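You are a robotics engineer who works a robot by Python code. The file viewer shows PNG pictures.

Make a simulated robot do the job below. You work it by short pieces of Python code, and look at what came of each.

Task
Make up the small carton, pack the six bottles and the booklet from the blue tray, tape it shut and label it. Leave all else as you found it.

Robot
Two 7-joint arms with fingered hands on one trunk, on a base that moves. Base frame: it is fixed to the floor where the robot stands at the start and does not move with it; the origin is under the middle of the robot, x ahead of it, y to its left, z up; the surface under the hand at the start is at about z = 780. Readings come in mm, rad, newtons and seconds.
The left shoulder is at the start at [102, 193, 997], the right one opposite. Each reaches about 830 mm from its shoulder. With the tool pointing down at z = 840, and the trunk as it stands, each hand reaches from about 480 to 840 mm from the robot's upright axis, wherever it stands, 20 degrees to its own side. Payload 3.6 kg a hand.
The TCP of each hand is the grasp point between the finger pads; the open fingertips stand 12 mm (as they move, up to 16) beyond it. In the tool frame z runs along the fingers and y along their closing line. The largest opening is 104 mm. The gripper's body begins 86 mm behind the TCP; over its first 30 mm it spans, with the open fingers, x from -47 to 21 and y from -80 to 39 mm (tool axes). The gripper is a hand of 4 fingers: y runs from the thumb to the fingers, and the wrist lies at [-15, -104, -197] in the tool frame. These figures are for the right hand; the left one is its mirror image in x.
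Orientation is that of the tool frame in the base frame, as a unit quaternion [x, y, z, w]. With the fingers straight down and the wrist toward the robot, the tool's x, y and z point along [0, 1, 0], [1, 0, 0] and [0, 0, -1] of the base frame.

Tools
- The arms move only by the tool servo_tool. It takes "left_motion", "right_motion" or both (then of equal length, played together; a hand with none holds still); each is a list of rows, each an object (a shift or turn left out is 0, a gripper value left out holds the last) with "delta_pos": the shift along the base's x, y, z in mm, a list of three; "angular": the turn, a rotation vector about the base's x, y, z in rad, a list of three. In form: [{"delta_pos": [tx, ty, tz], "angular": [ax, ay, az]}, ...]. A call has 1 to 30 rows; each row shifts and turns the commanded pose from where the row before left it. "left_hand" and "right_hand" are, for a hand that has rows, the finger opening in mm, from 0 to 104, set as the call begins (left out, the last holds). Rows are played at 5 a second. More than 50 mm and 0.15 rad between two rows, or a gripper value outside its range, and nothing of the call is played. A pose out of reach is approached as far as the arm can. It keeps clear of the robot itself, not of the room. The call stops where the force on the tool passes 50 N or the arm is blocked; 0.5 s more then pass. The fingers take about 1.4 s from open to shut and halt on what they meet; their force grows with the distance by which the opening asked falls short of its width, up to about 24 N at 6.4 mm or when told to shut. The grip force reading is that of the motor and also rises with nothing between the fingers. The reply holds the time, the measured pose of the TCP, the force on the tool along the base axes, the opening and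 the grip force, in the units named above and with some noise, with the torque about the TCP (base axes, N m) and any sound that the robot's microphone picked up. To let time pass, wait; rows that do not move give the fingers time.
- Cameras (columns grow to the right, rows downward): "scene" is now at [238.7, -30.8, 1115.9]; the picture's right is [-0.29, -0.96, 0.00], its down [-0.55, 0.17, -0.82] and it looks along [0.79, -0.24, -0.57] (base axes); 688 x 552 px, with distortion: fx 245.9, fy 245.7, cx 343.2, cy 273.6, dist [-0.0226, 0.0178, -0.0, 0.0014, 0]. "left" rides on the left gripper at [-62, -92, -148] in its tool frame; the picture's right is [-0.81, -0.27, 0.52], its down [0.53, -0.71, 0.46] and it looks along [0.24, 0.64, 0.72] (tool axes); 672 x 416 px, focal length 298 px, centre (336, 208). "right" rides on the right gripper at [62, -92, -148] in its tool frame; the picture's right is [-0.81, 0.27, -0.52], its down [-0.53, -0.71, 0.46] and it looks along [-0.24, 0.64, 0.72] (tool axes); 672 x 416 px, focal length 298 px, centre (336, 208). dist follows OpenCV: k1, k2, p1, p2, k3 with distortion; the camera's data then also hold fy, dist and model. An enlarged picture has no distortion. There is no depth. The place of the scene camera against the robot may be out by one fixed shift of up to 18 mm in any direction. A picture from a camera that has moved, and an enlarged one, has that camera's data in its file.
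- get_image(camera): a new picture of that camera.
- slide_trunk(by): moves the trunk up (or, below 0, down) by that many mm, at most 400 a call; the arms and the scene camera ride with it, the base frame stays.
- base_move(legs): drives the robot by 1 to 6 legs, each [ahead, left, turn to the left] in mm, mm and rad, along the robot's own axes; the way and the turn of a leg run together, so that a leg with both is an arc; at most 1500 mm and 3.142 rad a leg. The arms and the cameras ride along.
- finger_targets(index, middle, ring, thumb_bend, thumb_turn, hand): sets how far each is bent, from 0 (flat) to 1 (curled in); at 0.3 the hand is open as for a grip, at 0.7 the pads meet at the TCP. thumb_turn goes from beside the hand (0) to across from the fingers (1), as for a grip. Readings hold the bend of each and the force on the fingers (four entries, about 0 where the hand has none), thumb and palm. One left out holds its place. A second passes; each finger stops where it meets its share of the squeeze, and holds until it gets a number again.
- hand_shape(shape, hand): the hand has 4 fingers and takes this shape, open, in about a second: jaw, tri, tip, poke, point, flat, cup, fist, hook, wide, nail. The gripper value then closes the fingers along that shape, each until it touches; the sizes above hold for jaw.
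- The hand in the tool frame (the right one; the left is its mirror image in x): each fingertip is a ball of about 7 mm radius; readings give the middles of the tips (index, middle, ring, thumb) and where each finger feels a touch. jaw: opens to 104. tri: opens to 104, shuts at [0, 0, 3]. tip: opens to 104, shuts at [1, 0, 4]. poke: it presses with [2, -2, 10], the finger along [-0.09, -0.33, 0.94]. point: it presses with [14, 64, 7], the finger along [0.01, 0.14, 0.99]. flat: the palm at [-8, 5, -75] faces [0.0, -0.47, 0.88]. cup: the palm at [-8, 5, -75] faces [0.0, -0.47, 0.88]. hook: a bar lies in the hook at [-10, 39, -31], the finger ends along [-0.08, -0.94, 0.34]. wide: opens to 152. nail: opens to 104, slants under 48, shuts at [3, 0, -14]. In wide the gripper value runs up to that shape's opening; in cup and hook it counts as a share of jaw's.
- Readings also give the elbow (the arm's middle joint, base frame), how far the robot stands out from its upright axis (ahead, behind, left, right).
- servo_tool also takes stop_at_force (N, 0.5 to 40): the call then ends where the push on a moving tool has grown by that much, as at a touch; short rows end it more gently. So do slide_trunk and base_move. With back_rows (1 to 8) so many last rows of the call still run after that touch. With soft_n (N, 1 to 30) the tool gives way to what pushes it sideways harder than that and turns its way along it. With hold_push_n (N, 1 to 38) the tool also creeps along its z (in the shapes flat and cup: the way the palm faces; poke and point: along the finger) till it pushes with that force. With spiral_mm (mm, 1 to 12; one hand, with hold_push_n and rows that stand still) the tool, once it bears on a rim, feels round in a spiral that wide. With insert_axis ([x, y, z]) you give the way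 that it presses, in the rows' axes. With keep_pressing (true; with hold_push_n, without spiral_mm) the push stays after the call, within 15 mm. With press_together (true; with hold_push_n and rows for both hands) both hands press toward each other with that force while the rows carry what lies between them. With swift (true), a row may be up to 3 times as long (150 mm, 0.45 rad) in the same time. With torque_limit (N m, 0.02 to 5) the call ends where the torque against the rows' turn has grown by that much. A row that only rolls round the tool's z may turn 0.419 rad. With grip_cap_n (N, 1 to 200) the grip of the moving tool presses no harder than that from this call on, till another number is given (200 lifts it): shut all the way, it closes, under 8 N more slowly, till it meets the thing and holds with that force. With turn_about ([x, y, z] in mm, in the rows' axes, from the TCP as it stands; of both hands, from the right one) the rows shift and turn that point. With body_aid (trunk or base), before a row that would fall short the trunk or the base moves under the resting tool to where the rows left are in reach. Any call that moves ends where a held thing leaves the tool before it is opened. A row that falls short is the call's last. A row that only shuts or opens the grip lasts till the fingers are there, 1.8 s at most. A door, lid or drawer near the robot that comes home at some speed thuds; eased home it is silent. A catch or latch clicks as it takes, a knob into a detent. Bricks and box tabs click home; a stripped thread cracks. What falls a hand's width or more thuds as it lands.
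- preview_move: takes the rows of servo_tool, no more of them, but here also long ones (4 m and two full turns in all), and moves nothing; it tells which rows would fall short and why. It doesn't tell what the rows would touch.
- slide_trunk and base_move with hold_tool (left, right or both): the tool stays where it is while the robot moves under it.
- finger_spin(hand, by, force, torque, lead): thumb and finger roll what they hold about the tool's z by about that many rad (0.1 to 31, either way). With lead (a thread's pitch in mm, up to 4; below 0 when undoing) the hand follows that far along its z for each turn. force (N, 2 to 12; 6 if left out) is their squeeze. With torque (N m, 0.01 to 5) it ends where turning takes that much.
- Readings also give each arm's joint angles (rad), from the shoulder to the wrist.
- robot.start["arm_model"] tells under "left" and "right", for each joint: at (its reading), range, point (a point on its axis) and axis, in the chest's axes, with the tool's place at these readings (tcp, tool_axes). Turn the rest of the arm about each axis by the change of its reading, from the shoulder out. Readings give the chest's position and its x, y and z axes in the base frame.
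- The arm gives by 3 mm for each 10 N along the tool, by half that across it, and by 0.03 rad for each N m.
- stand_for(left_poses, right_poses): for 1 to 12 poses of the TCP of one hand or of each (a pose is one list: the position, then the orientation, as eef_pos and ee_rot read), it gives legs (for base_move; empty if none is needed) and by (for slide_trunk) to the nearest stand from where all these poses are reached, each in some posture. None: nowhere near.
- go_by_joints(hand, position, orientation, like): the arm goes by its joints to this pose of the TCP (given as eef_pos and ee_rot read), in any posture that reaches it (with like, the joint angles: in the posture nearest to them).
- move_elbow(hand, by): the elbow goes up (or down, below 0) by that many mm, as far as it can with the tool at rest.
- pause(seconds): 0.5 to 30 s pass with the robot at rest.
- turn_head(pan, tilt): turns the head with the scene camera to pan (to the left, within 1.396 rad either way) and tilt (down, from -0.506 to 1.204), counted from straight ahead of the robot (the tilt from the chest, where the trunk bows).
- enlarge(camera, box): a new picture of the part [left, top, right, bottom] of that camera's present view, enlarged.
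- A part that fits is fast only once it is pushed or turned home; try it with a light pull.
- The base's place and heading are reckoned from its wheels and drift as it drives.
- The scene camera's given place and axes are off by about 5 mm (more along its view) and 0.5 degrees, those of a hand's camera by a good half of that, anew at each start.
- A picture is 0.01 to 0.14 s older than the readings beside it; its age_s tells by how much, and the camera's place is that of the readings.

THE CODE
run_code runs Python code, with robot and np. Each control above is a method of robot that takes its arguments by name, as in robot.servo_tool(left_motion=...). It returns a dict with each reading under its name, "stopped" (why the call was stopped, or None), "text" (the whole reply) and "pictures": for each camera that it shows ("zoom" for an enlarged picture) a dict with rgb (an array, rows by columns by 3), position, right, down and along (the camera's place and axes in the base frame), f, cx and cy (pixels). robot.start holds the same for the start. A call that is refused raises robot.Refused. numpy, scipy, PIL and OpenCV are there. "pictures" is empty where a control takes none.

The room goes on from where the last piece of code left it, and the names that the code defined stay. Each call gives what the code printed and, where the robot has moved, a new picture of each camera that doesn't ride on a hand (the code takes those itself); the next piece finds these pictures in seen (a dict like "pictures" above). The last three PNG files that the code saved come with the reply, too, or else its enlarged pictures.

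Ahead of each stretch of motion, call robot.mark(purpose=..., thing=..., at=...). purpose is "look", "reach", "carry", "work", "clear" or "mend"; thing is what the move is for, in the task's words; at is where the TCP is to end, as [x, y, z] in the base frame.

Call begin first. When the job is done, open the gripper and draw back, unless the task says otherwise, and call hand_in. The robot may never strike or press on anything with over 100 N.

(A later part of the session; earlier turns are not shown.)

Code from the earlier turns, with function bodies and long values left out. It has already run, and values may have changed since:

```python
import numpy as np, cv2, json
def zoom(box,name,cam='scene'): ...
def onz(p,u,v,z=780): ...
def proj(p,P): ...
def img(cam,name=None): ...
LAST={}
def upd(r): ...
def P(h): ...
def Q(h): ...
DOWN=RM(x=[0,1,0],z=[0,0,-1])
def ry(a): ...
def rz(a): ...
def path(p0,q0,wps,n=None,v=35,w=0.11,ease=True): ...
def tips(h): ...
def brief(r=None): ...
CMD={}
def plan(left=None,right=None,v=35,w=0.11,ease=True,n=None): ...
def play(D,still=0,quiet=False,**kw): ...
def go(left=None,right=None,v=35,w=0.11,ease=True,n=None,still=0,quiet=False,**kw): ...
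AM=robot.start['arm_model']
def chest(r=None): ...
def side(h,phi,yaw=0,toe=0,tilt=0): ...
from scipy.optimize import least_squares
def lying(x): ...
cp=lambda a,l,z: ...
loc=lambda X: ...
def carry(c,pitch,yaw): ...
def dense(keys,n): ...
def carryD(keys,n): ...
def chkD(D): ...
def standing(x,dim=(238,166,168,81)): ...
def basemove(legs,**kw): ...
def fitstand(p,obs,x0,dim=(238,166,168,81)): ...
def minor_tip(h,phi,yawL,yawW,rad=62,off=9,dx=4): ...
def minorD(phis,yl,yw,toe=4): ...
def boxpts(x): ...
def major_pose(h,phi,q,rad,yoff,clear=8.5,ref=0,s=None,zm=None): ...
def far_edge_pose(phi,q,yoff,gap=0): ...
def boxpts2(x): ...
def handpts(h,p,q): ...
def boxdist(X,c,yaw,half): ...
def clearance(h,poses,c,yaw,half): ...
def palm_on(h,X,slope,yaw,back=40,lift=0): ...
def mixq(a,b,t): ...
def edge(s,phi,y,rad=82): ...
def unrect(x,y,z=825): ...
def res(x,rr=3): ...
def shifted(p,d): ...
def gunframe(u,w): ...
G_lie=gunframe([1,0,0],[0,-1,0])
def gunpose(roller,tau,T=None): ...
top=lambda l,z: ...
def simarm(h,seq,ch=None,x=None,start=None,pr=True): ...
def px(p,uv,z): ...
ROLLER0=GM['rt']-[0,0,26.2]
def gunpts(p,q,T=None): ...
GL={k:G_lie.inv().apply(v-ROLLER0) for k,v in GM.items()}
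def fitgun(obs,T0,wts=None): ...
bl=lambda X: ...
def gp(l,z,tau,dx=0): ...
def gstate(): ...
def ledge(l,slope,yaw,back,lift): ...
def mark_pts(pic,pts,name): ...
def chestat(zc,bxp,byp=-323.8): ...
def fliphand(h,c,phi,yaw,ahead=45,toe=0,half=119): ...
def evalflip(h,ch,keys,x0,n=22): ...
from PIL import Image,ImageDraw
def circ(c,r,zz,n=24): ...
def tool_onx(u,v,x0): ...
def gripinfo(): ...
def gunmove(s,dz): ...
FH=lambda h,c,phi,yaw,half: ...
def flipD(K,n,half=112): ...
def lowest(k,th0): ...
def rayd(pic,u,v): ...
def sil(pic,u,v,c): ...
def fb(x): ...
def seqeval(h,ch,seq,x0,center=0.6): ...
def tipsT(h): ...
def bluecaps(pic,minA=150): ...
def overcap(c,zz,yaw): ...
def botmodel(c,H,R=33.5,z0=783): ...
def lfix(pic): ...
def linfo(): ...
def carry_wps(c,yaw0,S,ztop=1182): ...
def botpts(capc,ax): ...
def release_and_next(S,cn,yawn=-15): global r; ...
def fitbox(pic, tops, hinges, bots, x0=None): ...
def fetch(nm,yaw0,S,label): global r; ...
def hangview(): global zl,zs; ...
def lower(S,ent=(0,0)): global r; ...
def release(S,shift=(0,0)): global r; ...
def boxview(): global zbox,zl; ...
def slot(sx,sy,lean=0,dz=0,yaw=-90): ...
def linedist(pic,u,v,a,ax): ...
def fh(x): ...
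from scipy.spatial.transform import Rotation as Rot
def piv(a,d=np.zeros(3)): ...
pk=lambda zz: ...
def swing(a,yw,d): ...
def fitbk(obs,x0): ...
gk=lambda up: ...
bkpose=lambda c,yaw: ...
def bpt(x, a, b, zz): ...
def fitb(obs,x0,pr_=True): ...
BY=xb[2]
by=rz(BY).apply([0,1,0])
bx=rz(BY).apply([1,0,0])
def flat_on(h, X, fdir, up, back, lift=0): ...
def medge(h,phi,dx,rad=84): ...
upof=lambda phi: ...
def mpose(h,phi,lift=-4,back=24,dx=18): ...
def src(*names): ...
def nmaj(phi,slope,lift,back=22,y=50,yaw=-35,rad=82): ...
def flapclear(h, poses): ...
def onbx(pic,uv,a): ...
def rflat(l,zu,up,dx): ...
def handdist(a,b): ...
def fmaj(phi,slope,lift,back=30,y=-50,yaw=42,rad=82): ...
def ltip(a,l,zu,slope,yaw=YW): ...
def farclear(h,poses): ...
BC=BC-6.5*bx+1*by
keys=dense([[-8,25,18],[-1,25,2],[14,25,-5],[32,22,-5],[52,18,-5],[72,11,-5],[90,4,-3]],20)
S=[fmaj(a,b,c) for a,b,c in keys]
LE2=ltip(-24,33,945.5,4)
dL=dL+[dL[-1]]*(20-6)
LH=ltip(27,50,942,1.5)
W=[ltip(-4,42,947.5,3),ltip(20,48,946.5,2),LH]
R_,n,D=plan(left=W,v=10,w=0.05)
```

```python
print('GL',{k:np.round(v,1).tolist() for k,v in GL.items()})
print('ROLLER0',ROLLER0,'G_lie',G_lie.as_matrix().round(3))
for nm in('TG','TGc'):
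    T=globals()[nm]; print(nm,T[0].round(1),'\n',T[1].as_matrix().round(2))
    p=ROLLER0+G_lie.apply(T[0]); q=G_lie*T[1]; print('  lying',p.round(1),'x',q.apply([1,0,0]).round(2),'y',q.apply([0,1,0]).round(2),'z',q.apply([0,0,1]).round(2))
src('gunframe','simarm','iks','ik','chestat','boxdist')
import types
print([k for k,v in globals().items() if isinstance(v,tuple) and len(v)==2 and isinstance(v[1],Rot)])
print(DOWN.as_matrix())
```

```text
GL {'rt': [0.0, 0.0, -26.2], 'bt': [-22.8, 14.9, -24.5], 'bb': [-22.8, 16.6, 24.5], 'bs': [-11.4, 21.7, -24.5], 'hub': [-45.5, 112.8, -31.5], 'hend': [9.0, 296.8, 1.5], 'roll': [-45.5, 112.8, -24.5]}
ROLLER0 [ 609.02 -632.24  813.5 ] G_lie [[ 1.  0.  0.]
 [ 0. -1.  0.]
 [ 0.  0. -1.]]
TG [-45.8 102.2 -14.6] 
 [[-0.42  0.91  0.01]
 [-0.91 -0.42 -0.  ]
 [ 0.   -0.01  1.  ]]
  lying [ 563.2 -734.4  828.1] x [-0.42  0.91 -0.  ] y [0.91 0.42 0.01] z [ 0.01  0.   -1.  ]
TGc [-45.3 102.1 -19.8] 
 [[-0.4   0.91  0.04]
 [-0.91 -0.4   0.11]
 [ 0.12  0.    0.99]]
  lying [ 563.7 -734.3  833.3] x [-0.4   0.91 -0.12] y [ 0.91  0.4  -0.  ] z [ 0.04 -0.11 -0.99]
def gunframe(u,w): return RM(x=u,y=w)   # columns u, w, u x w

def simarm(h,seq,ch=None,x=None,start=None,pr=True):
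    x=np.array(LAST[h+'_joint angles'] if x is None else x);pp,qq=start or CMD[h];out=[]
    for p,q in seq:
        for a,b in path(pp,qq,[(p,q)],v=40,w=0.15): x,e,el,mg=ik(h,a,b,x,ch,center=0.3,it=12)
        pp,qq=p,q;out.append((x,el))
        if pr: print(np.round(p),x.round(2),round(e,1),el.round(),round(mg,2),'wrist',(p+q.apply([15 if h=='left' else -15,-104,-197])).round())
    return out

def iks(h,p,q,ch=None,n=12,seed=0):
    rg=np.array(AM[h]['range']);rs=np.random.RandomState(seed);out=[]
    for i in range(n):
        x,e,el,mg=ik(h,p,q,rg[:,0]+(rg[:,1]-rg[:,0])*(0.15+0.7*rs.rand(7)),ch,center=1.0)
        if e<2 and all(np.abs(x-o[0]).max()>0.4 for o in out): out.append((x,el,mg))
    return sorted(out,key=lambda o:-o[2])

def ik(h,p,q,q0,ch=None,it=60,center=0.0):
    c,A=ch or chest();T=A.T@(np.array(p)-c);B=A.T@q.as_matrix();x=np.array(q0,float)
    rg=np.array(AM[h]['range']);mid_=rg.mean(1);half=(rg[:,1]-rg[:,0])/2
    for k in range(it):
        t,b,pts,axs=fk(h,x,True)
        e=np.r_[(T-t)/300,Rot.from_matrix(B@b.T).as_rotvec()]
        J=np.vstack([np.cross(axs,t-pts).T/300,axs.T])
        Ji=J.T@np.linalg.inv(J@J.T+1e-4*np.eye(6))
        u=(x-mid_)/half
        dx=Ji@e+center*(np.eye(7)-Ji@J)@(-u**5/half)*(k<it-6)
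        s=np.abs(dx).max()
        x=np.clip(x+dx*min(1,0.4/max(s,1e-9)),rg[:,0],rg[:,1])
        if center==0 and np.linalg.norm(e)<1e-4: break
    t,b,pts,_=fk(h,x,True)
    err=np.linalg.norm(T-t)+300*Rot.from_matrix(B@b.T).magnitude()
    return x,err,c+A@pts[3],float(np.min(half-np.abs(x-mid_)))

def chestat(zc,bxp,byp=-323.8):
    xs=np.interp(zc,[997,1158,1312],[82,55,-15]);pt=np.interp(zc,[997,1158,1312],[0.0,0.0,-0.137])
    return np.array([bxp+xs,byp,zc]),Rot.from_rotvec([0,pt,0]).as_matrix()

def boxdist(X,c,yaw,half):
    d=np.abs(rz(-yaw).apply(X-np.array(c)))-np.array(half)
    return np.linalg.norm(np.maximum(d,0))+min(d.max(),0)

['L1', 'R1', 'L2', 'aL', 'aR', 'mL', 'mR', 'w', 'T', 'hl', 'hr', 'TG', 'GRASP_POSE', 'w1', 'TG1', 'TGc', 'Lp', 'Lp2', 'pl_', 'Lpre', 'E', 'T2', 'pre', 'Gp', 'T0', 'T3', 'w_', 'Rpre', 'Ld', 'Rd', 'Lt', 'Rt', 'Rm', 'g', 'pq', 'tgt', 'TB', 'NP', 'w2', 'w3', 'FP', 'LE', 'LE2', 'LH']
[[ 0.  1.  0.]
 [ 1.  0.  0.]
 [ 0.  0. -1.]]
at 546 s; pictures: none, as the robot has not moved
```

```python
HUB=np.array([560.3,-747.5]); 
def ggrasp(hub,psi=25,lean=9,zz=806,toth=7,xoff=-4):
    q=rz(psi)*ry(-lean)*DOWN; f=rz(psi).apply([1,0,0]); s=rz(psi).apply([0,1,0])
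    return np.r_[hub,zz]-toth*f-xoff*s,q
Gq=ggrasp(HUB)
Gl=rz(-1.5)*G_lie; o_l=np.r_[HUB,838]-Gl.apply(GL['roll']); print('roller',o_l)
TGp=(Gl.inv().apply(Gq[0]-o_l),Gl.inv()*Gq[1]); print(TGp[0])
ZT=949.5
KEY=[(-150,ZT-58,-10),(-127.5,ZT-58,-10),(-127.5,ZT-4,3),(-118,ZT+10,15),(-60,ZT+10,20),(0,ZT+10,20),(60,ZT+10,31),(118,ZT+10,45),(131,ZT,57),(131,ZT-65,57),(131,ZT-75,36),(160,ZT-60,40),(150,ZT+60,40)]
seq=[gunpose(top(l,z_),t,TGp) for l,z_,t in KEY]
print(chest()[0],LAST['robot x, y, heading'],LAST['right_joint angles'])
print(np.array(AM['right']['range']).round(2).tolist())
mid=(np.array([560,-720,960.]),Gq[1])
for zc,bx_ in[(1193,56),(1250,56),(1305,56),(1193,-20)]:
    print('---',zc,bx_)
    o=simarm('right',[mid,Gq,mid]+seq,ch=chestat(zc,bx_,-310.1))
```

```text
roller [ 608.76 -635.97  813.5 ]
[-53.57 112.3    7.5 ]
[ 108.4 -309.  1193.1] [55.8, -310.4, -0.004] [0.478, 0.553, -0.178, 2.211, 0.841, -0.956, -0.169]
[[-1.15, 2.97], [-0.4, 2.57], [-2.57, 2.57], [0.03, 2.51], [-2.86, 2.86], [-2.01, 2.01], [-3.0, 3.0]]
--- 1193 56
[ 560. -720.  960.] [ 0.12  1.14  0.08  1.7   1.44 -1.09 -0.38] 0.0 [ 163. -787. 1071.] 0.82 wrist [ 445. -790. 1138.]
[ 552. -747.  806.] [ 0.03  0.93  0.01  1.4   1.45 -0.9  -0.77] 0.0 [ 156. -753. 1010.] 1.11 wrist [ 438. -817.  984.]
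[ 560. -720.  960.] [ 0.12  1.16  0.06  1.7   1.46 -1.07 -0.38] 0.0 [ 162. -790. 1077.] 0.82 wrist [ 445. -790. 1138.]
[ 580. -562.  993.] [-0.16  0.89  0.08  2.05  1.7  -0.59 -2.54] 0.0 [ 118. -747.  998.] 0.46 wrist [ 396. -677. 1045.]
[ 581. -540.  993.] [-0.12  0.89  0.01  2.09  1.58 -0.55 -2.43] 0.0 [ 126. -745.  995.] 0.43 wrist [ 397. -655. 1045.]
[ 582. -515. 1060.] [ 0.17  1.08 -0.16  2.26  1.18 -0.71 -1.9 ] 0.0 [ 174. -776. 1052.] 0.25 wrist [ 399. -615. 1139.]
[ 583. -481. 1082.] [ 0.51  1.   -0.4   2.33  0.98 -1.03 -1.76] 0.0 [ 230. -759. 1055.] 0.19 wrist [ 401. -562. 1182.]
[ 587. -412. 1083.] [ 0.75  0.78 -0.66  2.34  0.76 -1.27 -1.62] 0.0 [ 296. -710. 1044.] 0.18 wrist [ 405. -485. 1191.]
[ 589. -352. 1083.] [ 0.88  0.61 -0.84  2.29  0.63 -1.36 -1.51] 0.0 [ 338. -665. 1044.] 0.23 wrist [ 407. -425. 1191.]
[ 593. -268. 1083.] [ 1.18  0.36 -1.17  2.1   0.58 -1.52 -1.37] 0.0 [ 401. -589. 1099.] 0.41 wrist [ 412. -319. 1204.]
[ 597. -181. 1077.] [ 1.48  0.05 -1.47  1.76  0.72 -1.55 -1.29] 0.0 [ 428. -489. 1179.] 0.45 wrist [ 418. -200. 1208.]
[ 599. -144. 1056.] [ 1.58 -0.16 -1.62  1.51  0.84 -1.55 -1.35] 0.0 [ 419. -425. 1204.] 0.25 wrist [ 421. -136. 1190.]
[ 599. -144.  991.] [ 1.48 -0.17 -1.73  1.48  0.75 -1.47 -1.29] 0.0 [ 417. -422. 1171.] 0.23 wrist [ 421. -136. 1125.]
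[ 597. -187.  997.] [ 1.39  0.13 -1.65  1.82  0.53 -1.32 -1.06] 0.0 [ 424. -515. 1145.] 0.53 wrist [ 417. -227. 1122.]
[ 599. -149. 1010.] [ 1.43 -0.01 -1.64  1.67  0.61 -1.37 -1.12] 0.0 [ 425. -469. 1157.] 0.39 wrist [ 419. -180. 1138.]
[ 598. -159. 1130.] [ 1.71  0.02 -1.53  1.7   0.91 -1.42 -1.18] 0.0 [ 423. -480. 1247.] 0.42 wrist [ 418. -190. 1258.]
--- 1250 56
[ 560. -720.  960.] [ 0.17  1.03 -0.08  1.54  1.39 -1.02 -0.49] 0.0 [ 158. -769. 1102.] 0.97 wrist [ 445. -790. 1138.]
[ 552. -747.  806.] [ 0.16  0.81 -0.11  1.12  1.47 -0.86 -0.98] 0.0 [ 169. -726. 1047.] 1.08 wrist [ 438. -817.  984.]
[ 560. -720.  960.] [ 0.18  1.04 -0.08  1.54  1.39 -1.01 -0.49] 0.0 [ 158. -770. 1104.] 0.97 wrist [ 445. -790. 1138.]
[ 580. -562.  993.] [-0.12  0.72  0.01  1.85  1.72 -0.67 -2.77] 0.0 [ 109. -709. 1016.] 0.23 wrist [ 396. -677. 1045.]
[ 581. -540.  993.] [-0.1   0.69 -0.03  1.88  1.62 -0.65 -2.69] 0.0 [ 113. -701. 1010.] 0.31 wrist [ 397. -655. 1045.]
[ 582. -515. 1060.] [ 0.09  0.91 -0.2   2.11  1.17 -0.7  -2.12] 0.0 [ 151. -745. 1062.] 0.41 wrist [ 399. -615. 1139.]
[ 583. -481. 1082.] [ 0.33  0.88 -0.39  2.2   0.89 -0.95 -1.92] 0.0 [ 196. -735. 1071.] 0.31 wrist [ 401. -562. 1182.]
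[ 587. -412. 1083.] [ 0.52  0.7  -0.61  2.21  0.65 -1.16 -1.78] 0.0 [ 249. -690. 1058.] 0.3 wrist [ 405. -485. 1191.]
[ 589. -352. 1083.] [ 0.62  0.55 -0.77  2.17  0.51 -1.23 -1.68] 0.0 [ 284. -648. 1053.] 0.35 wrist [ 407. -425. 1191.]
[ 593. -268. 1083.] [ 0.88  0.32 -1.07  2.    0.39 -1.43 -1.56] 0.0 [ 346. -576. 1089.] 0.52 wrist [ 412. -319. 1204.]
[ 597. -181. 1077.] [ 1.15  0.03 -1.35  1.66  0.46 -1.52 -1.48] 0.0 [ 386. -483. 1153.] 0.43 wrist [ 418. -200. 1208.]
[ 599. -144. 1056.] [ 1.25 -0.16 -1.51  1.39  0.55 -1.54 -1.52] 0.0 [ 384. -423. 1182.] 0.24 wrist [ 421. -136. 1190.]
[ 599. -144.  991.] [ 1.17 -0.17 -1.62  1.32  0.48 -1.43 -1.45] 0.0 [ 375. -421. 1154.] 0.23 wrist [ 421. -136. 1125.]
[ 597. -187.  997.] [ 1.08  0.13 -1.53  1.67  0.34 -1.25 -1.24] 0.0 [ 376. -513. 1127.] 0.53 wrist [ 417. -227. 1122.]
[ 599. -149. 1010.] [ 1.12 -0.02 -1.53  1.52  0.4  -1.3  -1.29] 0.0 [ 380. -467. 1141.] 0.38 wrist [ 419. -180. 1138.]
[ 598. -159. 1130.] [ 1.4   0.01 -1.45  1.63  0.68 -1.43 -1.31] 0.0 [ 400. -478. 1227.] 0.41 wrist [ 418. -190. 1258.]
--- 1305 56
[ 560. -720.  960.] [ 0.23  0.94 -0.22  1.34  1.39 -0.93 -0.63] 0.0 [ 158. -750. 1140.] 1.07 wrist [ 445. -790. 1138.]
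[ 552. -747.  806.] [ 0.34  0.66 -0.17  0.68  1.53 -0.84 -1.31] 0.0 [ 203. -690. 1099.] 0.65 wrist [ 438. -817.  984.]
[ 560. -720.  960.] [ 0.23  0.92 -0.19  1.34  1.37 -0.95 -0.63] 0.0 [ 158. -748. 1137.] 1.06 wrist [ 445. -790. 1138.]
[ 580. -562.  993.] [-0.08  0.52  0.04  1.61  1.7  -0.81 -2.99] 0.0 [ 107. -660. 1040.] 0.02 wrist [ 396. -677. 1045.]
[ 581. -540.  993.] [-0.08  0.48  0.02  1.65  1.62 -0.78 -2.94] 0.0 [ 107. -648. 1034.] 0.06 wrist [ 397. -655. 1045.]
[ 582. -515. 1060.] [ 0.02  0.7  -0.18  1.93  1.2  -0.73 -2.4 ] 0.0 [ 129. -701. 1074.] 0.59 wrist [ 399. -615. 1139.]
[ 583. -481. 1082.] [ 0.19  0.73 -0.36  2.04  0.86 -0.89 -2.11] 0.0 [ 165. -703. 1089.] 0.47 wrist [ 401. -562. 1182.]
[ 587. -412. 1083.] [ 0.34  0.6  -0.57  2.06  0.59 -1.04 -1.95] 0.0 [ 206. -665. 1080.] 0.46 wrist [ 405. -485. 1191.]
[ 589. -352. 1083.] [ 0.43  0.47 -0.71  2.01  0.44 -1.09 -1.83] 0.0 [ 234. -627. 1076.] 0.5 wrist [ 407. -425. 1191.]
[ 593. -268. 1083.] [ 0.66  0.27 -0.99  1.86  0.28 -1.28 -1.71] 0.0 [ 293. -562. 1102.] 0.66 wrist [ 412. -319. 1204.]
[ 597. -181. 1077.] [ 0.9  -0.   -1.26  1.52  0.28 -1.41 -1.62] 0.0 [ 337. -474. 1156.] 0.4 wrist [ 418. -200. 1208.]
[ 599. -144. 1056.] [ 1.01 -0.2  -1.42  1.23  0.34 -1.43 -1.65] 0.0 [ 339. -414. 1185.] 0.21 wrist [ 421. -136. 1190.]
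[ 599. -144.  991.] [ 0.93 -0.22 -1.52  1.09  0.29 -1.29 -1.58] 0.0 [ 325. -407. 1164.] 0.18 wrist [ 421. -136. 1125.]
[ 597. -187.  997.] [ 0.85  0.09 -1.43  1.47  0.21 -1.1  -1.37] 0.0 [ 326. -502. 1136.] 0.49 wrist [ 417. -227. 1122.]
[ 599. -149. 1010.] [ 0.9  -0.06 -1.45  1.33  0.25 -1.16 -1.41] 0.0 [ 332. -456. 1152.] 0.35 wrist [ 419. -180. 1138.]
[ 598. -159. 1130.] [ 1.15 -0.   -1.4   1.52  0.5  -1.36 -1.42] 0.0 [ 364. -473. 1223.] 0.4 wrist [ 418. -190. 1258.]
--- 1193 -20
[ 560. -720.  960.] [ 0.59  0.96 -0.22  1.38  1.33 -1.18 -0.49] 0.0 [ 168. -756. 1061.] 0.83 wrist [ 445. -790. 1138.]
[ 552. -747.  806.] [ 0.44  0.83 -0.22  1.05  1.42 -0.95 -0.88] 0.0 [ 163. -728. 1014.] 1.02 wrist [ 438. -817.  984.]
[ 560. -720.  960.] [ 0.6   0.99 -0.26  1.38  1.36 -1.15 -0.48] 0.0 [ 166. -760. 1067.] 0.86 wrist [ 445. -790. 1138.]
[ 580. -562.  993.] [ 0.2   0.84 -0.17  1.78  1.71 -0.64 -2.59] 0.0 [ 116. -732.  994.] 0.41 wrist [ 396. -677. 1045.]
[ 581. -540.  993.] [ 0.22  0.82 -0.21  1.81  1.61 -0.61 -2.5 ] 0.0 [ 121. -726.  990.] 0.5 wrist [ 397. -655. 1045.]
[ 582. -515. 1060.] [ 0.5   0.94 -0.4   1.97  1.25 -0.75 -2.05] 0.0 [ 160. -749. 1042.] 0.54 wrist [ 399. -615. 1139.]
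[ 583. -481. 1082.] [ 0.73  0.88 -0.57  2.03  1.03 -0.99 -1.9 ] 0.0 [ 202. -734. 1059.] 0.48 wrist [ 401. -562. 1182.]
[ 587. -412. 1083.] [ 0.89  0.71 -0.75  2.03  0.82 -1.14 -1.76] 0.0 [ 250. -691. 1059.] 0.48 wrist [ 405. -485. 1191.]
[ 589. -352. 1083.] [ 0.97  0.56 -0.87  1.99  0.7  -1.19 -1.64] 0.0 [ 281. -651. 1061.] 0.52 wrist [ 407. -425. 1191.]
[ 593. -268. 1083.] [ 1.2   0.33 -1.13  1.81  0.62 -1.34 -1.55] 0.0 [ 330. -578. 1105.] 0.67 wrist [ 412. -319. 1204.]
[ 597. -181. 1077.] [ 1.43  0.02 -1.39  1.47  0.69 -1.4  -1.52] 0.0 [ 350. -479. 1165.] 0.42 wrist [ 418. -200. 1208.]
[ 599. -144. 1056.] [ 1.5  -0.19 -1.53  1.19  0.77 -1.42 -1.61] 0.0 [ 340. -414. 1184.] 0.21 wrist [ 421. -136. 1190.]
[ 599. -144.  991.] [ 1.4  -0.2  -1.62  1.16  0.68 -1.33 -1.55] 0.0 [ 336. -412. 1150.] 0.2 wrist [ 421. -136. 1125.]
[ 597. -187.  997.] [ 1.31  0.11 -1.52  1.53  0.55 -1.17 -1.32] 0.0 [ 345. -507. 1124.] 0.51 wrist [ 417. -227. 1122.]
[ 599. -149. 1010.] [ 1.36 -0.04 -1.52  1.38  0.6  -1.21 -1.37] 0.0 [ 345. -460. 1139.] 0.36 wrist [ 419. -180. 1138.]
[ 598. -159. 1130.] [ 1.61 -0.02 -1.45  1.41  0.86 -1.31 -1.44] 0.0 [ 350. -469. 1219.] 0.39 wrist [ 418. -190. 1258.]
at 546 s; pictures: none, as the robot has not moved
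```

```python
GP=(Gq[0]+np.array([0,0,78])-8*rz(25).apply([1,0,0]),Gq[1])
p0,q0=CMD['right']
W=[(p0+np.array([0,-8,26]),q0),(np.array([538,-590,925.]),mixq(q0,Gq[1],0.55)),GP]
LH=ltip(27,50,939.5,3)
R_,n,D=plan(right=W,v=32,w=0.1)
dl=path(*CMD['left'],[LH],n=2); D['left']=dl+[dl[-1]]*(n-2)
print(n); chkD(D)
robot.mark(purpose="reach",thing="tape gun",at=[float(a) for a in Gq[0]])
r=play(D)
r=upd(robot.hand_shape(shape='wide',hand='right')); brief(r)
print(LAST['left_touch'],LAST['right_finger_gap'],tipsT('right').round(0))
z=zoom([250,280,430,430],'z.png'); pr=img('right','r.png')
```

```text
13
True every row is in reach
t 550.0 None
left [546.3, -233.7, 887.4] F [-1.7, -0.9, 8.9] ff [2.2, 2.5, 2.1, 0.1, 1.4, 0.1] bend [0.0, 0.0, 0.0, 0.32, 0.0]
   tips [[585.4, -297.2, 955.3], [610.8, -291.2, 952.2], [622.1, -270.7, 952.2], [534.2, -281.5, 956.3]]
right [547.2, -748.3, 884.1] F [0.6, -0.1, -0.1] ff [0.0, 0.1, 0.1, 0.0, 0.1, 0.0] bend [0.0, 0.0, 0.0, 0.32, 0.0]
   tips [[624.6, -698.7, 923.2], [643.6, -714.6, 920.4], [644.0, -739.2, 922.3], [573.1, -690.3, 939.1]]
t 550.9 None
left [546.5, -233.8, 887.4] F [-0.3, -0.9, 7.3] ff [2.8, 2.5, 1.4, 0.1, 1.5, 0.1] bend [0.0, 0.0, 0.0, 0.71, 0.0]
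   tips [[585.4, -296.9, 953.4], [610.9, -291.5, 952.1], [621.2, -271.4, 953.1], [536.8, -279.7, 956.4]]
right [546.8, -748.3, 884.3] F [0.0, -0.3, 0.2] ff [0.0, 0.1, 0.0, 0.1, 0.0, 0.0] bend [0.14, 0.15, 0.11, 0.01, 0.77]
   tips [[616.4, -709.3, 912.3], [625.2, -723.6, 910.7], [632.6, -738.9, 915.6], [474.9, -769.3, 880.8]]
[[-11.4, 93.9, -20.2], [11.2, 102.8, -14.7], [32.6, 94.4, -20.3], [-25.6, 3.1, -65.4]] 127.5 [[  6.  83. -15.]
 [-11.  85. -13.]
 [-28.  86. -18.]
 [ 12. -74.  -8.]]
at 551 s; pictures: scene, z.png, r.png
```

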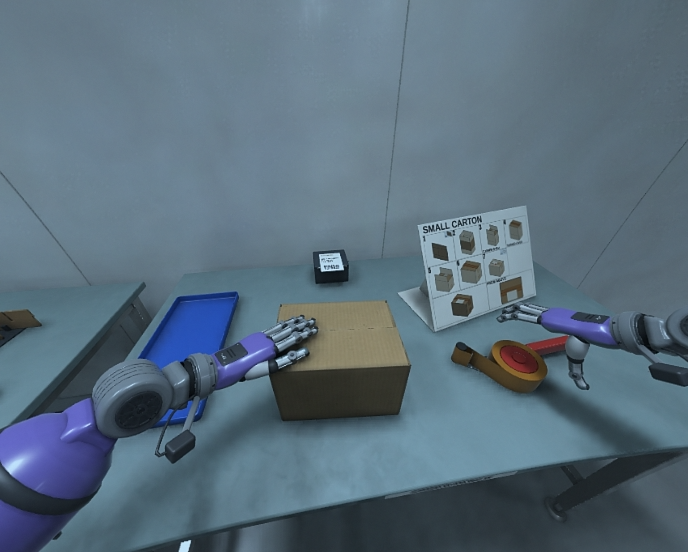

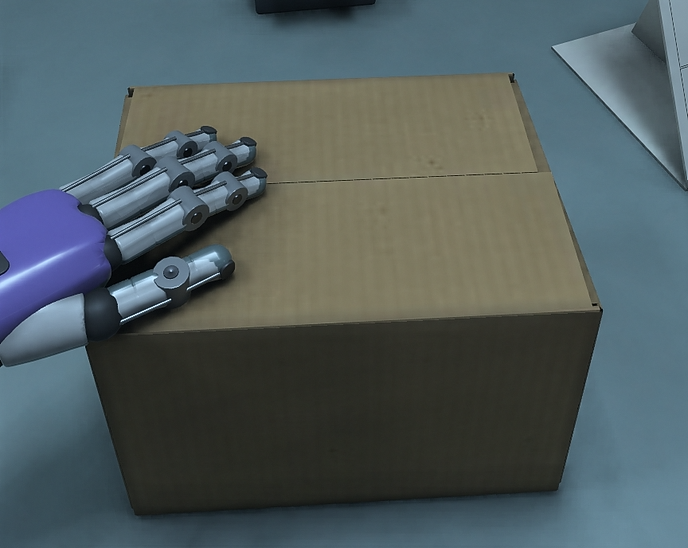

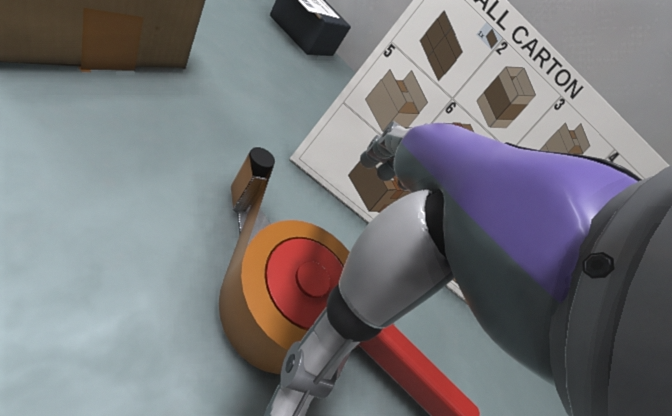

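```python
pr=img('right'); zr=zoom([190,130,400,390],'zr.png',cam='right')
print(onz(pr,313,278,845),onz(pr,262,158,839.7))
im=Image.fromarray(zr['rgb']); print(im.size)
mark_pts(zr,[np.r_[HUB,838]+53*np.array([np.cos(a),np.sin(a),0]) for a in np.linspace(0,6.28,24)]+[np.r_[HUB,845],o_l+np.array([0,0,26.2])],'zr.png')
```

```text
[ 560.54 -746.71  845.  ] [ 608.68 -636.68  839.7 ]
(672, 416)
at 551 s; pictures: zr.png
```

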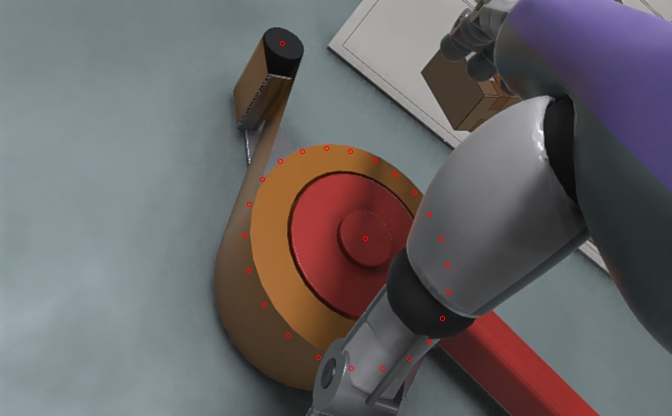

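```python
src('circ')
for zz in(834,836,838):
    pts=np.array([onz(zr,u,v,zz)[:2] for u,v in[(329,144.5),(250.5,228),(279,162),(264,286),(316,342),(398,167),(288,319),(365,150)]])
    s=least_squares(lambda x:np.linalg.norm(pts-x[:2],axis=1)-x[2],[560,-747,53]); print(zz,s.x,s.fun.round(1))
```

```text
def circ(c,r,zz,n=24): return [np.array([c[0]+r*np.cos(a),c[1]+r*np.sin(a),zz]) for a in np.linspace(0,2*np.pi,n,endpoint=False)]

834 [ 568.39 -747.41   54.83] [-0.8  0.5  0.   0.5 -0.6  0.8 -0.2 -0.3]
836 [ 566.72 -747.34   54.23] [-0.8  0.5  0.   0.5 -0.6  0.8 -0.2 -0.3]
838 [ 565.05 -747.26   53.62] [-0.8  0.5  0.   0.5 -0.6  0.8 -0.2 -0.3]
at 551 s; pictures: none, as the robot has not moved
```

```python
HUB=np.array([563.,-747.]); Gq=ggrasp(HUB,zz=807,toth=5)
r=go(right=[(Gq[0]+np.array([0,0,35]),Gq[1]),Gq],v=22,right_hand=146,grip_cap_n=200,stop_at_force=8)
gripinfo()
pr=img('right','r.png'); zg=zoom([440,290,620,430],'zg.png')
```

```text
t 554.8 None
left [546.3, -233.5, 887.3] F [-1.5, -1.4, 9.0] ff [2.1, 2.2, 2.1, 0.0, 1.7, 0.0] bend [0.0, 0.0, 0.0, 0.7, 0.0]
   tips [[585.0, -296.9, 953.2], [610.5, -291.2, 952.1], [621.7, -270.4, 953.2], [533.9, -280.0, 956.1]]
right [560.3, -744.3, 807.7] F [0.5, -0.6, -0.9] ff [0.0, 0.0, 0.0, 0.1, 0.0, 0.0] bend [0.17, 0.18, 0.15, 0.0, 1.0]
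   tips [[627.4, -706.8, 832.1], [634.8, -721.7, 831.3], [642.1, -735.6, 834.5], [486.0, -779.6, 807.1]]
F [0.5, -0.6, -0.9] T [-0.01, -0.02, -0.02] ff [0.0, 0.0, 0.0, 0.1, 0.0, 0.0] gap 146.5 bend [0.17, 0.18, 0.15, 0.0, 1.0]
tips [[627.0, -707.0, 832.0], [635.0, -722.0, 831.0], [642.0, -736.0, 835.0], [486.0, -780.0, 807.0]] 
tips(tool) [[5.0, 80.0, -12.0], [-11.0, 80.0, -11.0], [-27.0, 81.0, -14.0], [-0.0, -81.0, -13.0]] touch None
at 555 s; pictures: scene, r.png, zg.png
```

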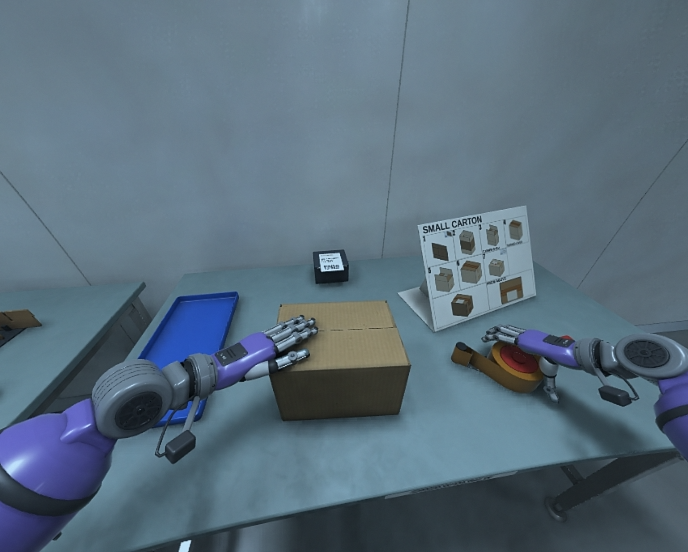

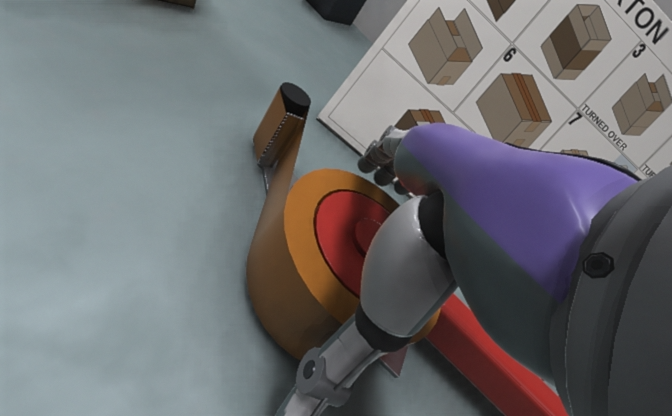

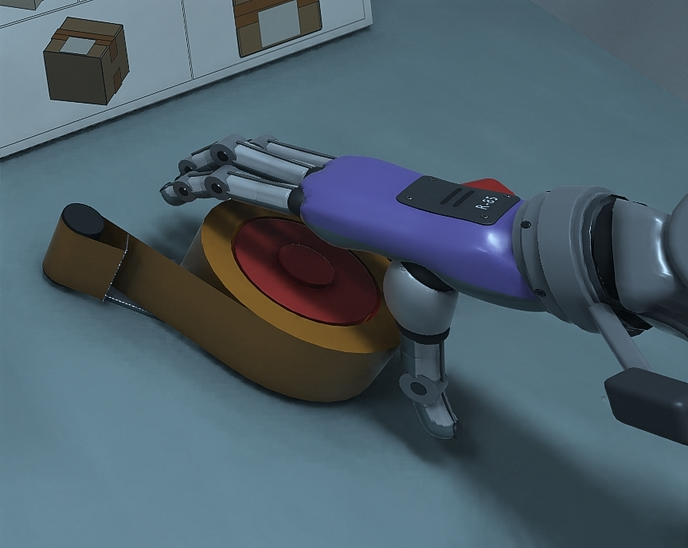

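```python
r=play({'right':[CMD['right']]*5},right_hand=0,quiet=True)
gripinfo(); print(LAST['right_touch'],LAST.get('right_grip_force'))
pr=img('right','r.png'); zg=zoom([440,290,620,430],'zg.png')
```

```text
F [0.3, 0.5, 5.5] T [0.34, -0.41, 0.03] ff [21.9, 12.4, 2.2, 0.1, 31.2, 0.0] gap 109.6 bend [0.27, 0.31, 0.34, 0.38, 0.97]
tips [[615.0, -711.0, 821.0], [616.0, -730.0, 815.0], [621.0, -746.0, 818.0], [506.0, -768.0, 799.0]] 
tips(tool) [[7.0, 64.0, 1.0], [-10.0, 56.0, 5.0], [-27.0, 54.0, 1.0], [1.0, -61.0, 0.0]] touch [[7.2, 53.9, -14.4], [-9.8, 53.2, 3.3], [-25.7, 48.1, -0.5], [0.0, -49.3, -32.8]]
[[7.2, 53.9, -14.4], [-9.8, 53.2, 3.3], [-25.7, 48.1, -0.5], [0.0, -49.3, -32.8]] None
at 558 s; pictures: scene, r.png, zg.png
```

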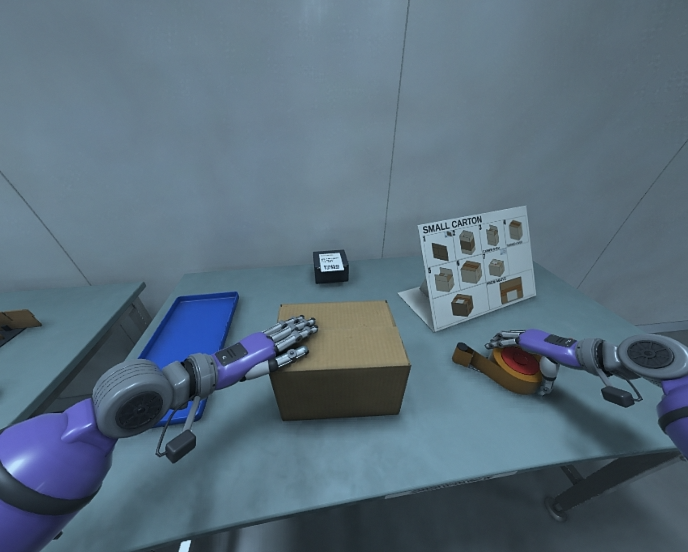

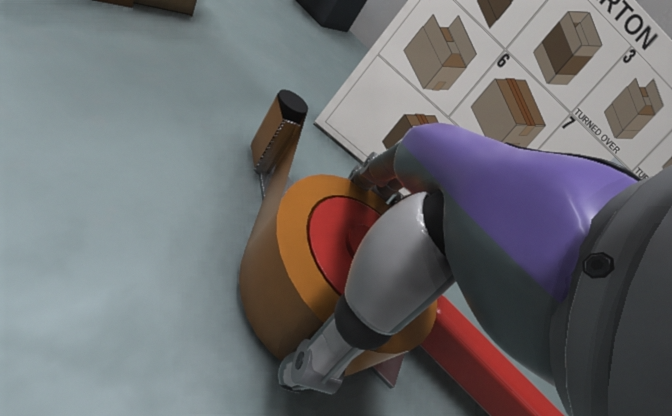

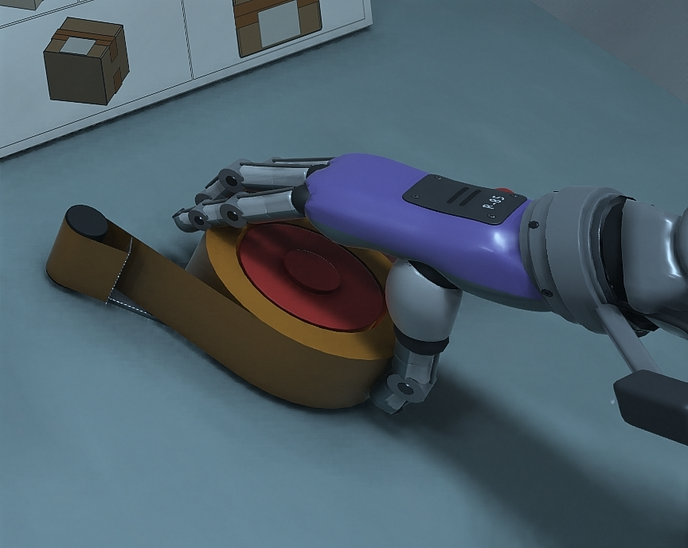

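```python
robot.mark(purpose="carry",thing="tape gun",at=[580.,-560.,993.])
p0,q0=CMD['right']
r=go(right=[(p0+np.array([0,3,30]),q0)],v=10,still=2,quiet=True)
gripinfo()
za=zoom([215,45,435,375],'za.png',cam='right'); zg=zoom([440,270,620,410],'zg.png')
```

```text
F [0.1, 0.0, -4.0] T [0.06, 0.06, -0.06] ff [20.7, 14.1, 2.9, 0.0, 36.3, 0.1] gap 110.0 bend [0.28, 0.32, 0.35, 0.38, 0.96]
tips [[610.0, -709.0, 845.0], [614.0, -727.0, 840.0], [617.0, -744.0, 842.0], [502.0, -766.0, 827.0]] 
tips(tool) [[8.0, 62.0, 1.0], [-11.0, 56.0, 5.0], [-27.0, 53.0, 2.0], [2.0, -62.0, -1.0]] touch [[6.6, 53.1, -11.6], [-10.8, 52.4, 4.6], [-25.0, 47.8, -1.9], [0.2, -49.9, -32.7]]
at 559 s; pictures: scene, za.png, zg.png
```

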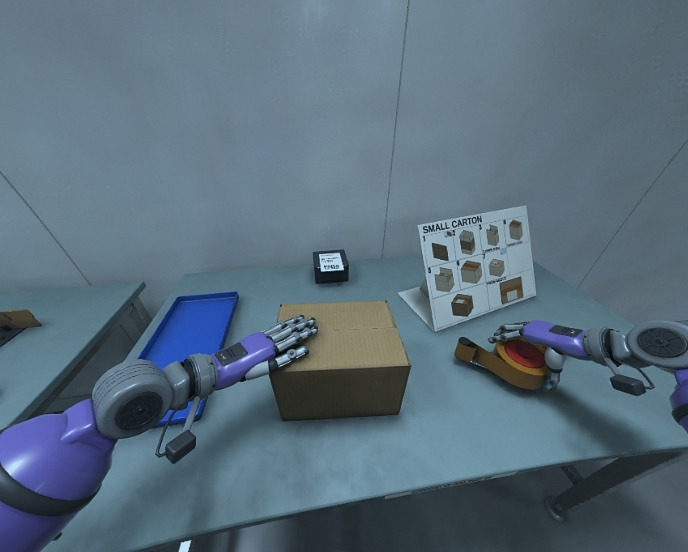

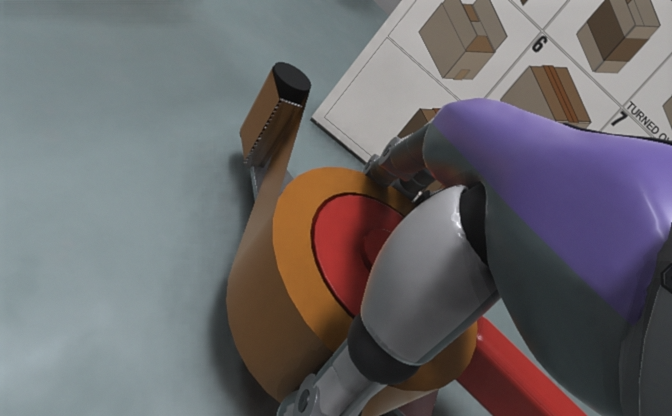

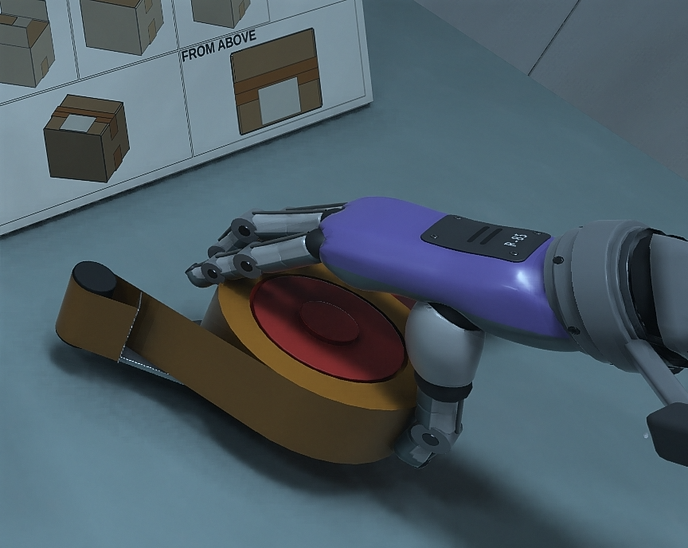

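```python
za=zoom([225,75,375,215],'za0.png',cam='right')
o,G=gunpts(P('right'),Q('right'),(Gl.inv().apply(Gq[0]-(np.r_[HUB,838]-Gl.apply(GL['roll']))),Gl.inv()*Gq[1]))
TGp=(Gl.inv().apply(Gq[0]-(np.r_[HUB,838]-Gl.apply(GL['roll']))),Gl.inv()*Gq[1])
mark_pts(za,[o+G.apply(GL[k]) for k in GL],'za.png')
zg=zoom([440,300,580,400],'zg0.png'); mark_pts(zg,[o+G.apply(GL[k]) for k in GL],'zg.png')
print({k:(proj(za,o+G.apply(GL[k])).round(0).tolist(),proj(zg,o+G.apply(GL[k])).round(0).tolist()) for k in GL})
```

```text
{'rt': ([326.0, 46.0], [107.0, 205.0]), 'bt': ([300.0, 102.0], [161.0, 244.0]), 'bb': ([217.0, 253.0], [134.0, 312.0]), 'bs': ([350.0, 120.0], [163.0, 224.0]), 'hub': ([567.0, 463.0], [405.0, 261.0]), 'hend': ([1097.0, 1052.0], [651.0, 192.0]), 'roll': ([544.0, 482.0], [399.0, 271.0])}
at 559 s; pictures: za.png, zg0.png, zg.png
```

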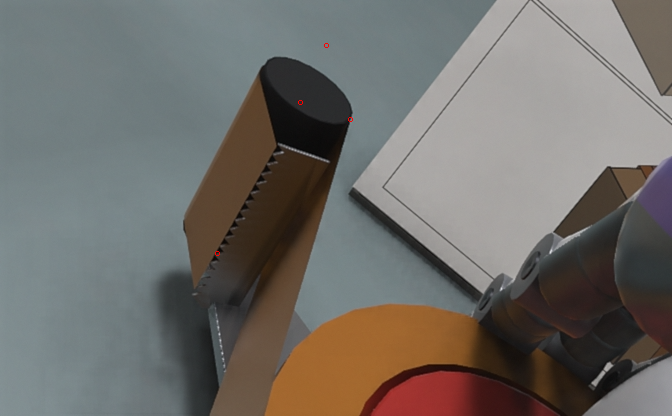

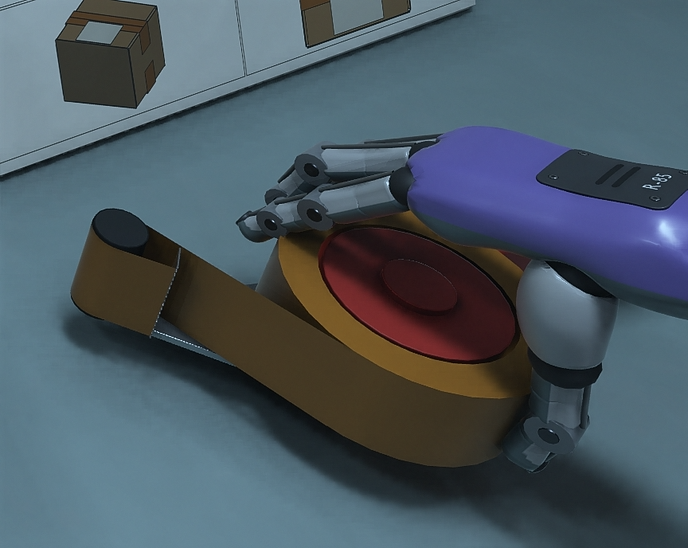

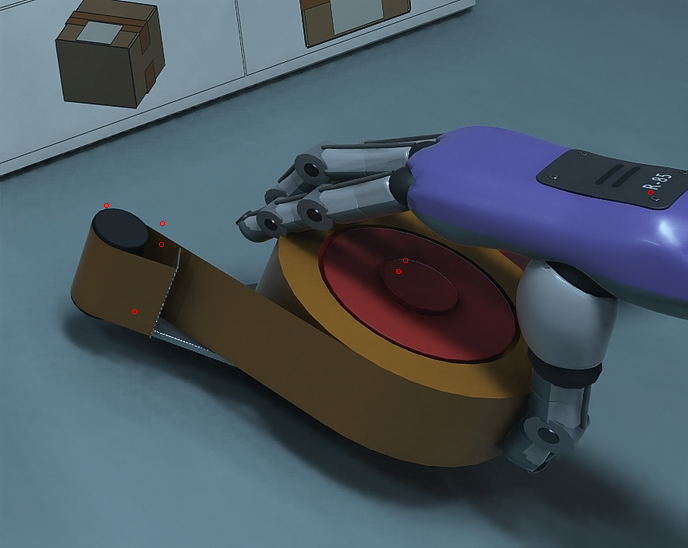

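```python
obs=[(za,'rt',(306,90),1),(za,'bt',(278,144),1),(za,'bs',(329,161),1),(za,'bb',(194,293),1),
     (zg,'rt',(120,228),.5),(zg,'bt',(178,268),.5),(zg,'bs',(180,247),.5),(zg,'bb',(152,336),.5),(zg,'hub',(422,283),.5)]
TG2=fitgun(obs,TGp); print(TG2[0],TG2[1].as_matrix().round(2))
o,G=gunpts(P('right'),Q('right'),TG2); print(o,G.as_matrix().round(3))
zb=zoom([215,150,455,400],'zb0.png',cam='right')
mark_pts(zb,[o+G.apply(GL['roll']+53*np.array([np.cos(a),np.sin(a),0])) for a in np.linspace(0,6.28,25)]+[o+G.apply(GL['hub'])],'zb.png')
z=zoom([265,290,425,425],'z.png')
```

```text
shift [-8.6  -5.35 -7.44] rot [-0.31  1.92 -0.38] res [-0.1 -0.6  0.   0.2  0.1  0.3 -0.2  0.4  0.3 -0.1 -0.3 -0.3 -0.5 -0.2 -0.2  0.1  0.4  0. ]
[-42.58 106.16   1.17] [[-0.45  0.88  0.17]
 [-0.89 -0.45 -0.08]
 [ 0.01 -0.19  0.98]]
[ 604.02 -636.61  835.32] [[ 1.   -0.03 -0.03]
 [-0.03 -1.   -0.01]
 [-0.03  0.01 -1.  ]]
at 559 s; pictures: zb0.png, zb.png, z.png
```

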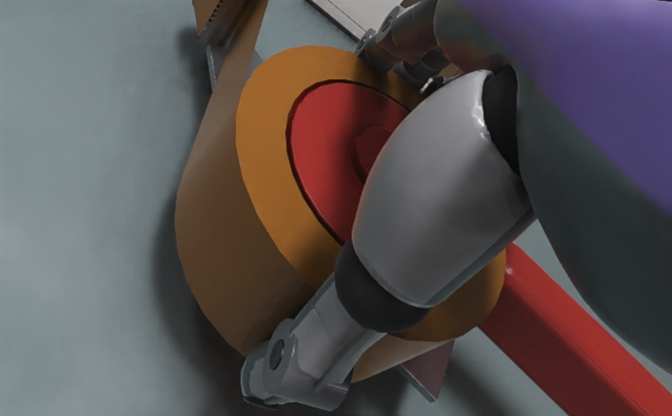

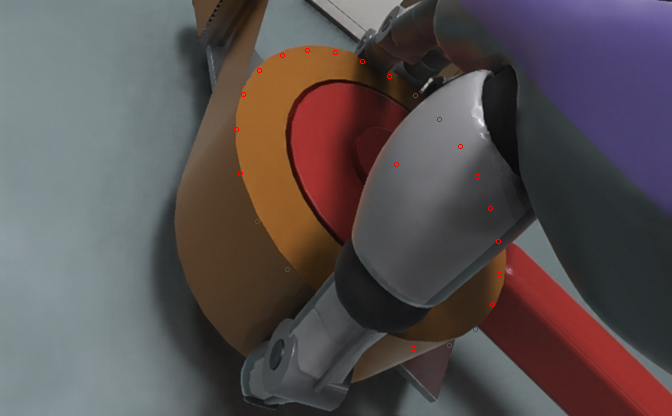

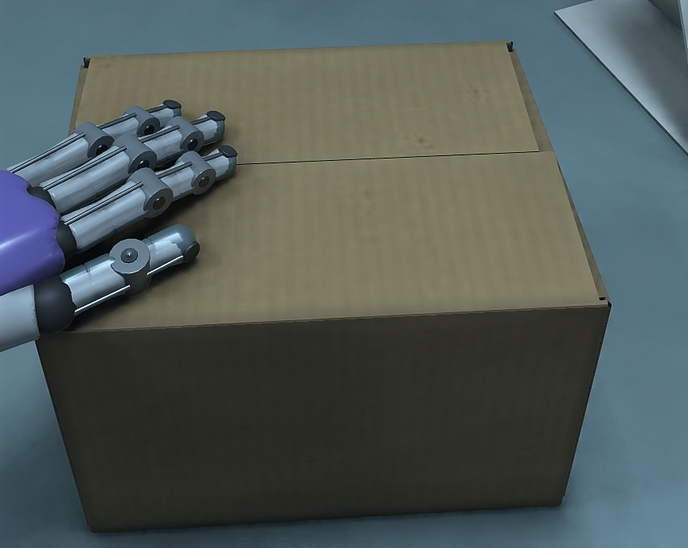

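```python
TGc=TG2
obs=[(z,(-83,119,167),(37,336),1),(z,(-83,-119,166),(610,304),1),(z,(83,119,167),(83,58),1),(z,(83,-119,167),(513,42),1),(z,(-83,119,0),(91,533),1),(z,(-83,-119,0),(562,505),1),(z,(0,-116,168),(546,151),1)]
x3=fitb(obs,[586.8,-340.9,-2.8,2.3,0])
for ab in[(0,0),(0,-119),(0,119),(-83,0),(83,0)]: print(ab,bl(bpt(x3,*ab,168)).round(1))
print('seam',[bl(onz(z,u,v,949)).round(1) for u,v in[(240,163.5),(400,157),(540,151.5)]])
print(BC,BY)
```

```text
[ 584.8 -340.5   -2.3    2.2    0.2    0.    -0.     0.8]
[[-1.1, -1.4], [0.3, -0.4], [-1.0, 1.6], [0.4, 0.8], [0.4, -0.1], [-0.7, -1.2], [1.8, 1.0]]
(0, 0) [  3.1  -0.7 948.3]
(0, -119) [   3.8 -119.7  948.3]
(0, 119) [  2.4 118.3 948.3]
(-83, 0) [-79.8  -4.4 948.6]
(83, 0) [ 86.   3. 948.]
seam [array([  5.4,  33.6, 949. ]), array([  5.3, -43.8, 949. ]), array([   5.1, -112.3,  949. ])]
[ 582.39 -339.69    0.  ] -2.676303875189221
at 559 s; pictures: none, as the robot has not moved
```

```python
BC=BC+4.5*bx-0.7*by; ZT=949.0
def gunbody(p,q,T=None):
    o,G=gunpts(p,q,T or TGc); L=[]
    for s in(-26,26):
        L+=[(o+G.apply([0,0,s]),12)]
        L+=[(o+G.apply([-45.5+53*np.cos(a),112.8+53*np.sin(a),s]),0) for a in np.linspace(0,6.28,12,endpoint=False)]
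    L+=[(o+G.apply([9,297,1.5]),18),(o+G.apply([-10,230,1.5]),18),(o+G.apply([-22.8,15,-25]),0),(o+G.apply([-22.8,15,25]),0)]
    return L
def gcheck(poses):
    for p,q in poses:
        B=gunbody(p,q); o,G=gunpts(p,q,TGc)
        cam=p+q.apply([62,-92,-148])
        print('roller',bl(o).round(0),'minz',round(min(X[2]-r for X,r in B)),'maxx',round(max(X[0]+r for X,r in B)),'box',round(min(boxdist(X,np.r_[BC[:2],865],BY,[85,120,85])-r for X,r in B)),'cam',cam.round(0))
PRE=gp(-152,ZT-58,-10)
p0,q0=CMD['right']
W=[(np.array([550,-715,885.]),mixq(q0,PRE[1],0.22)),(np.array([560,-640,960.]),mixq(q0,PRE[1],0.65)),PRE]
R_,n,D=plan(right=W,v=25,w=0.09); print(n); chkD(D); gcheck(D['right'][::2]+D['right'][-1:])
```

```text
24
True every row is in reach
roller [  26. -293.  840.] minz 802 maxx 624 box 160 cam [ 422. -732.  970.]
roller [  12. -280.  853.] minz 816 maxx 636 box 145 cam [ 405. -724.  974.]
roller [   1. -268.  864.] minz 828 maxx 646 box 131 cam [ 391. -717.  975.]
roller [  -8. -255.  873.] minz 838 maxx 655 box 117 cam [ 382. -711.  974.]
roller [ -15. -243.  881.] minz 848 maxx 660 box 104 cam [ 377. -707.  974.]
roller [ -19. -232.  888.] minz 857 maxx 662 box 92 cam [ 376. -705.  973.]
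roller [ -22. -220.  893.] minz 864 maxx 660 box 81 cam [ 378. -702.  971.]
roller [ -22. -209.  895.] minz 869 maxx 655 box 70 cam [ 384. -700.  968.]
roller [ -21. -198.  895.] minz 872 maxx 645 box 59 cam [ 392. -698.  965.]
roller [ -17. -185.  894.] minz 875 maxx 633 box 48 cam [ 405. -694.  963.]
roller [ -11. -171.  893.] minz 877 maxx 618 box 36 cam [ 421. -688.  962.]
roller [  -2. -156.  892.] minz 879 maxx 615 box 23 cam [ 440. -680.  962.]
roller [  -0. -152.  891.] minz 879 maxx 618 box 20 cam [ 445. -678.  962.]
at 559 s; pictures: scene
```

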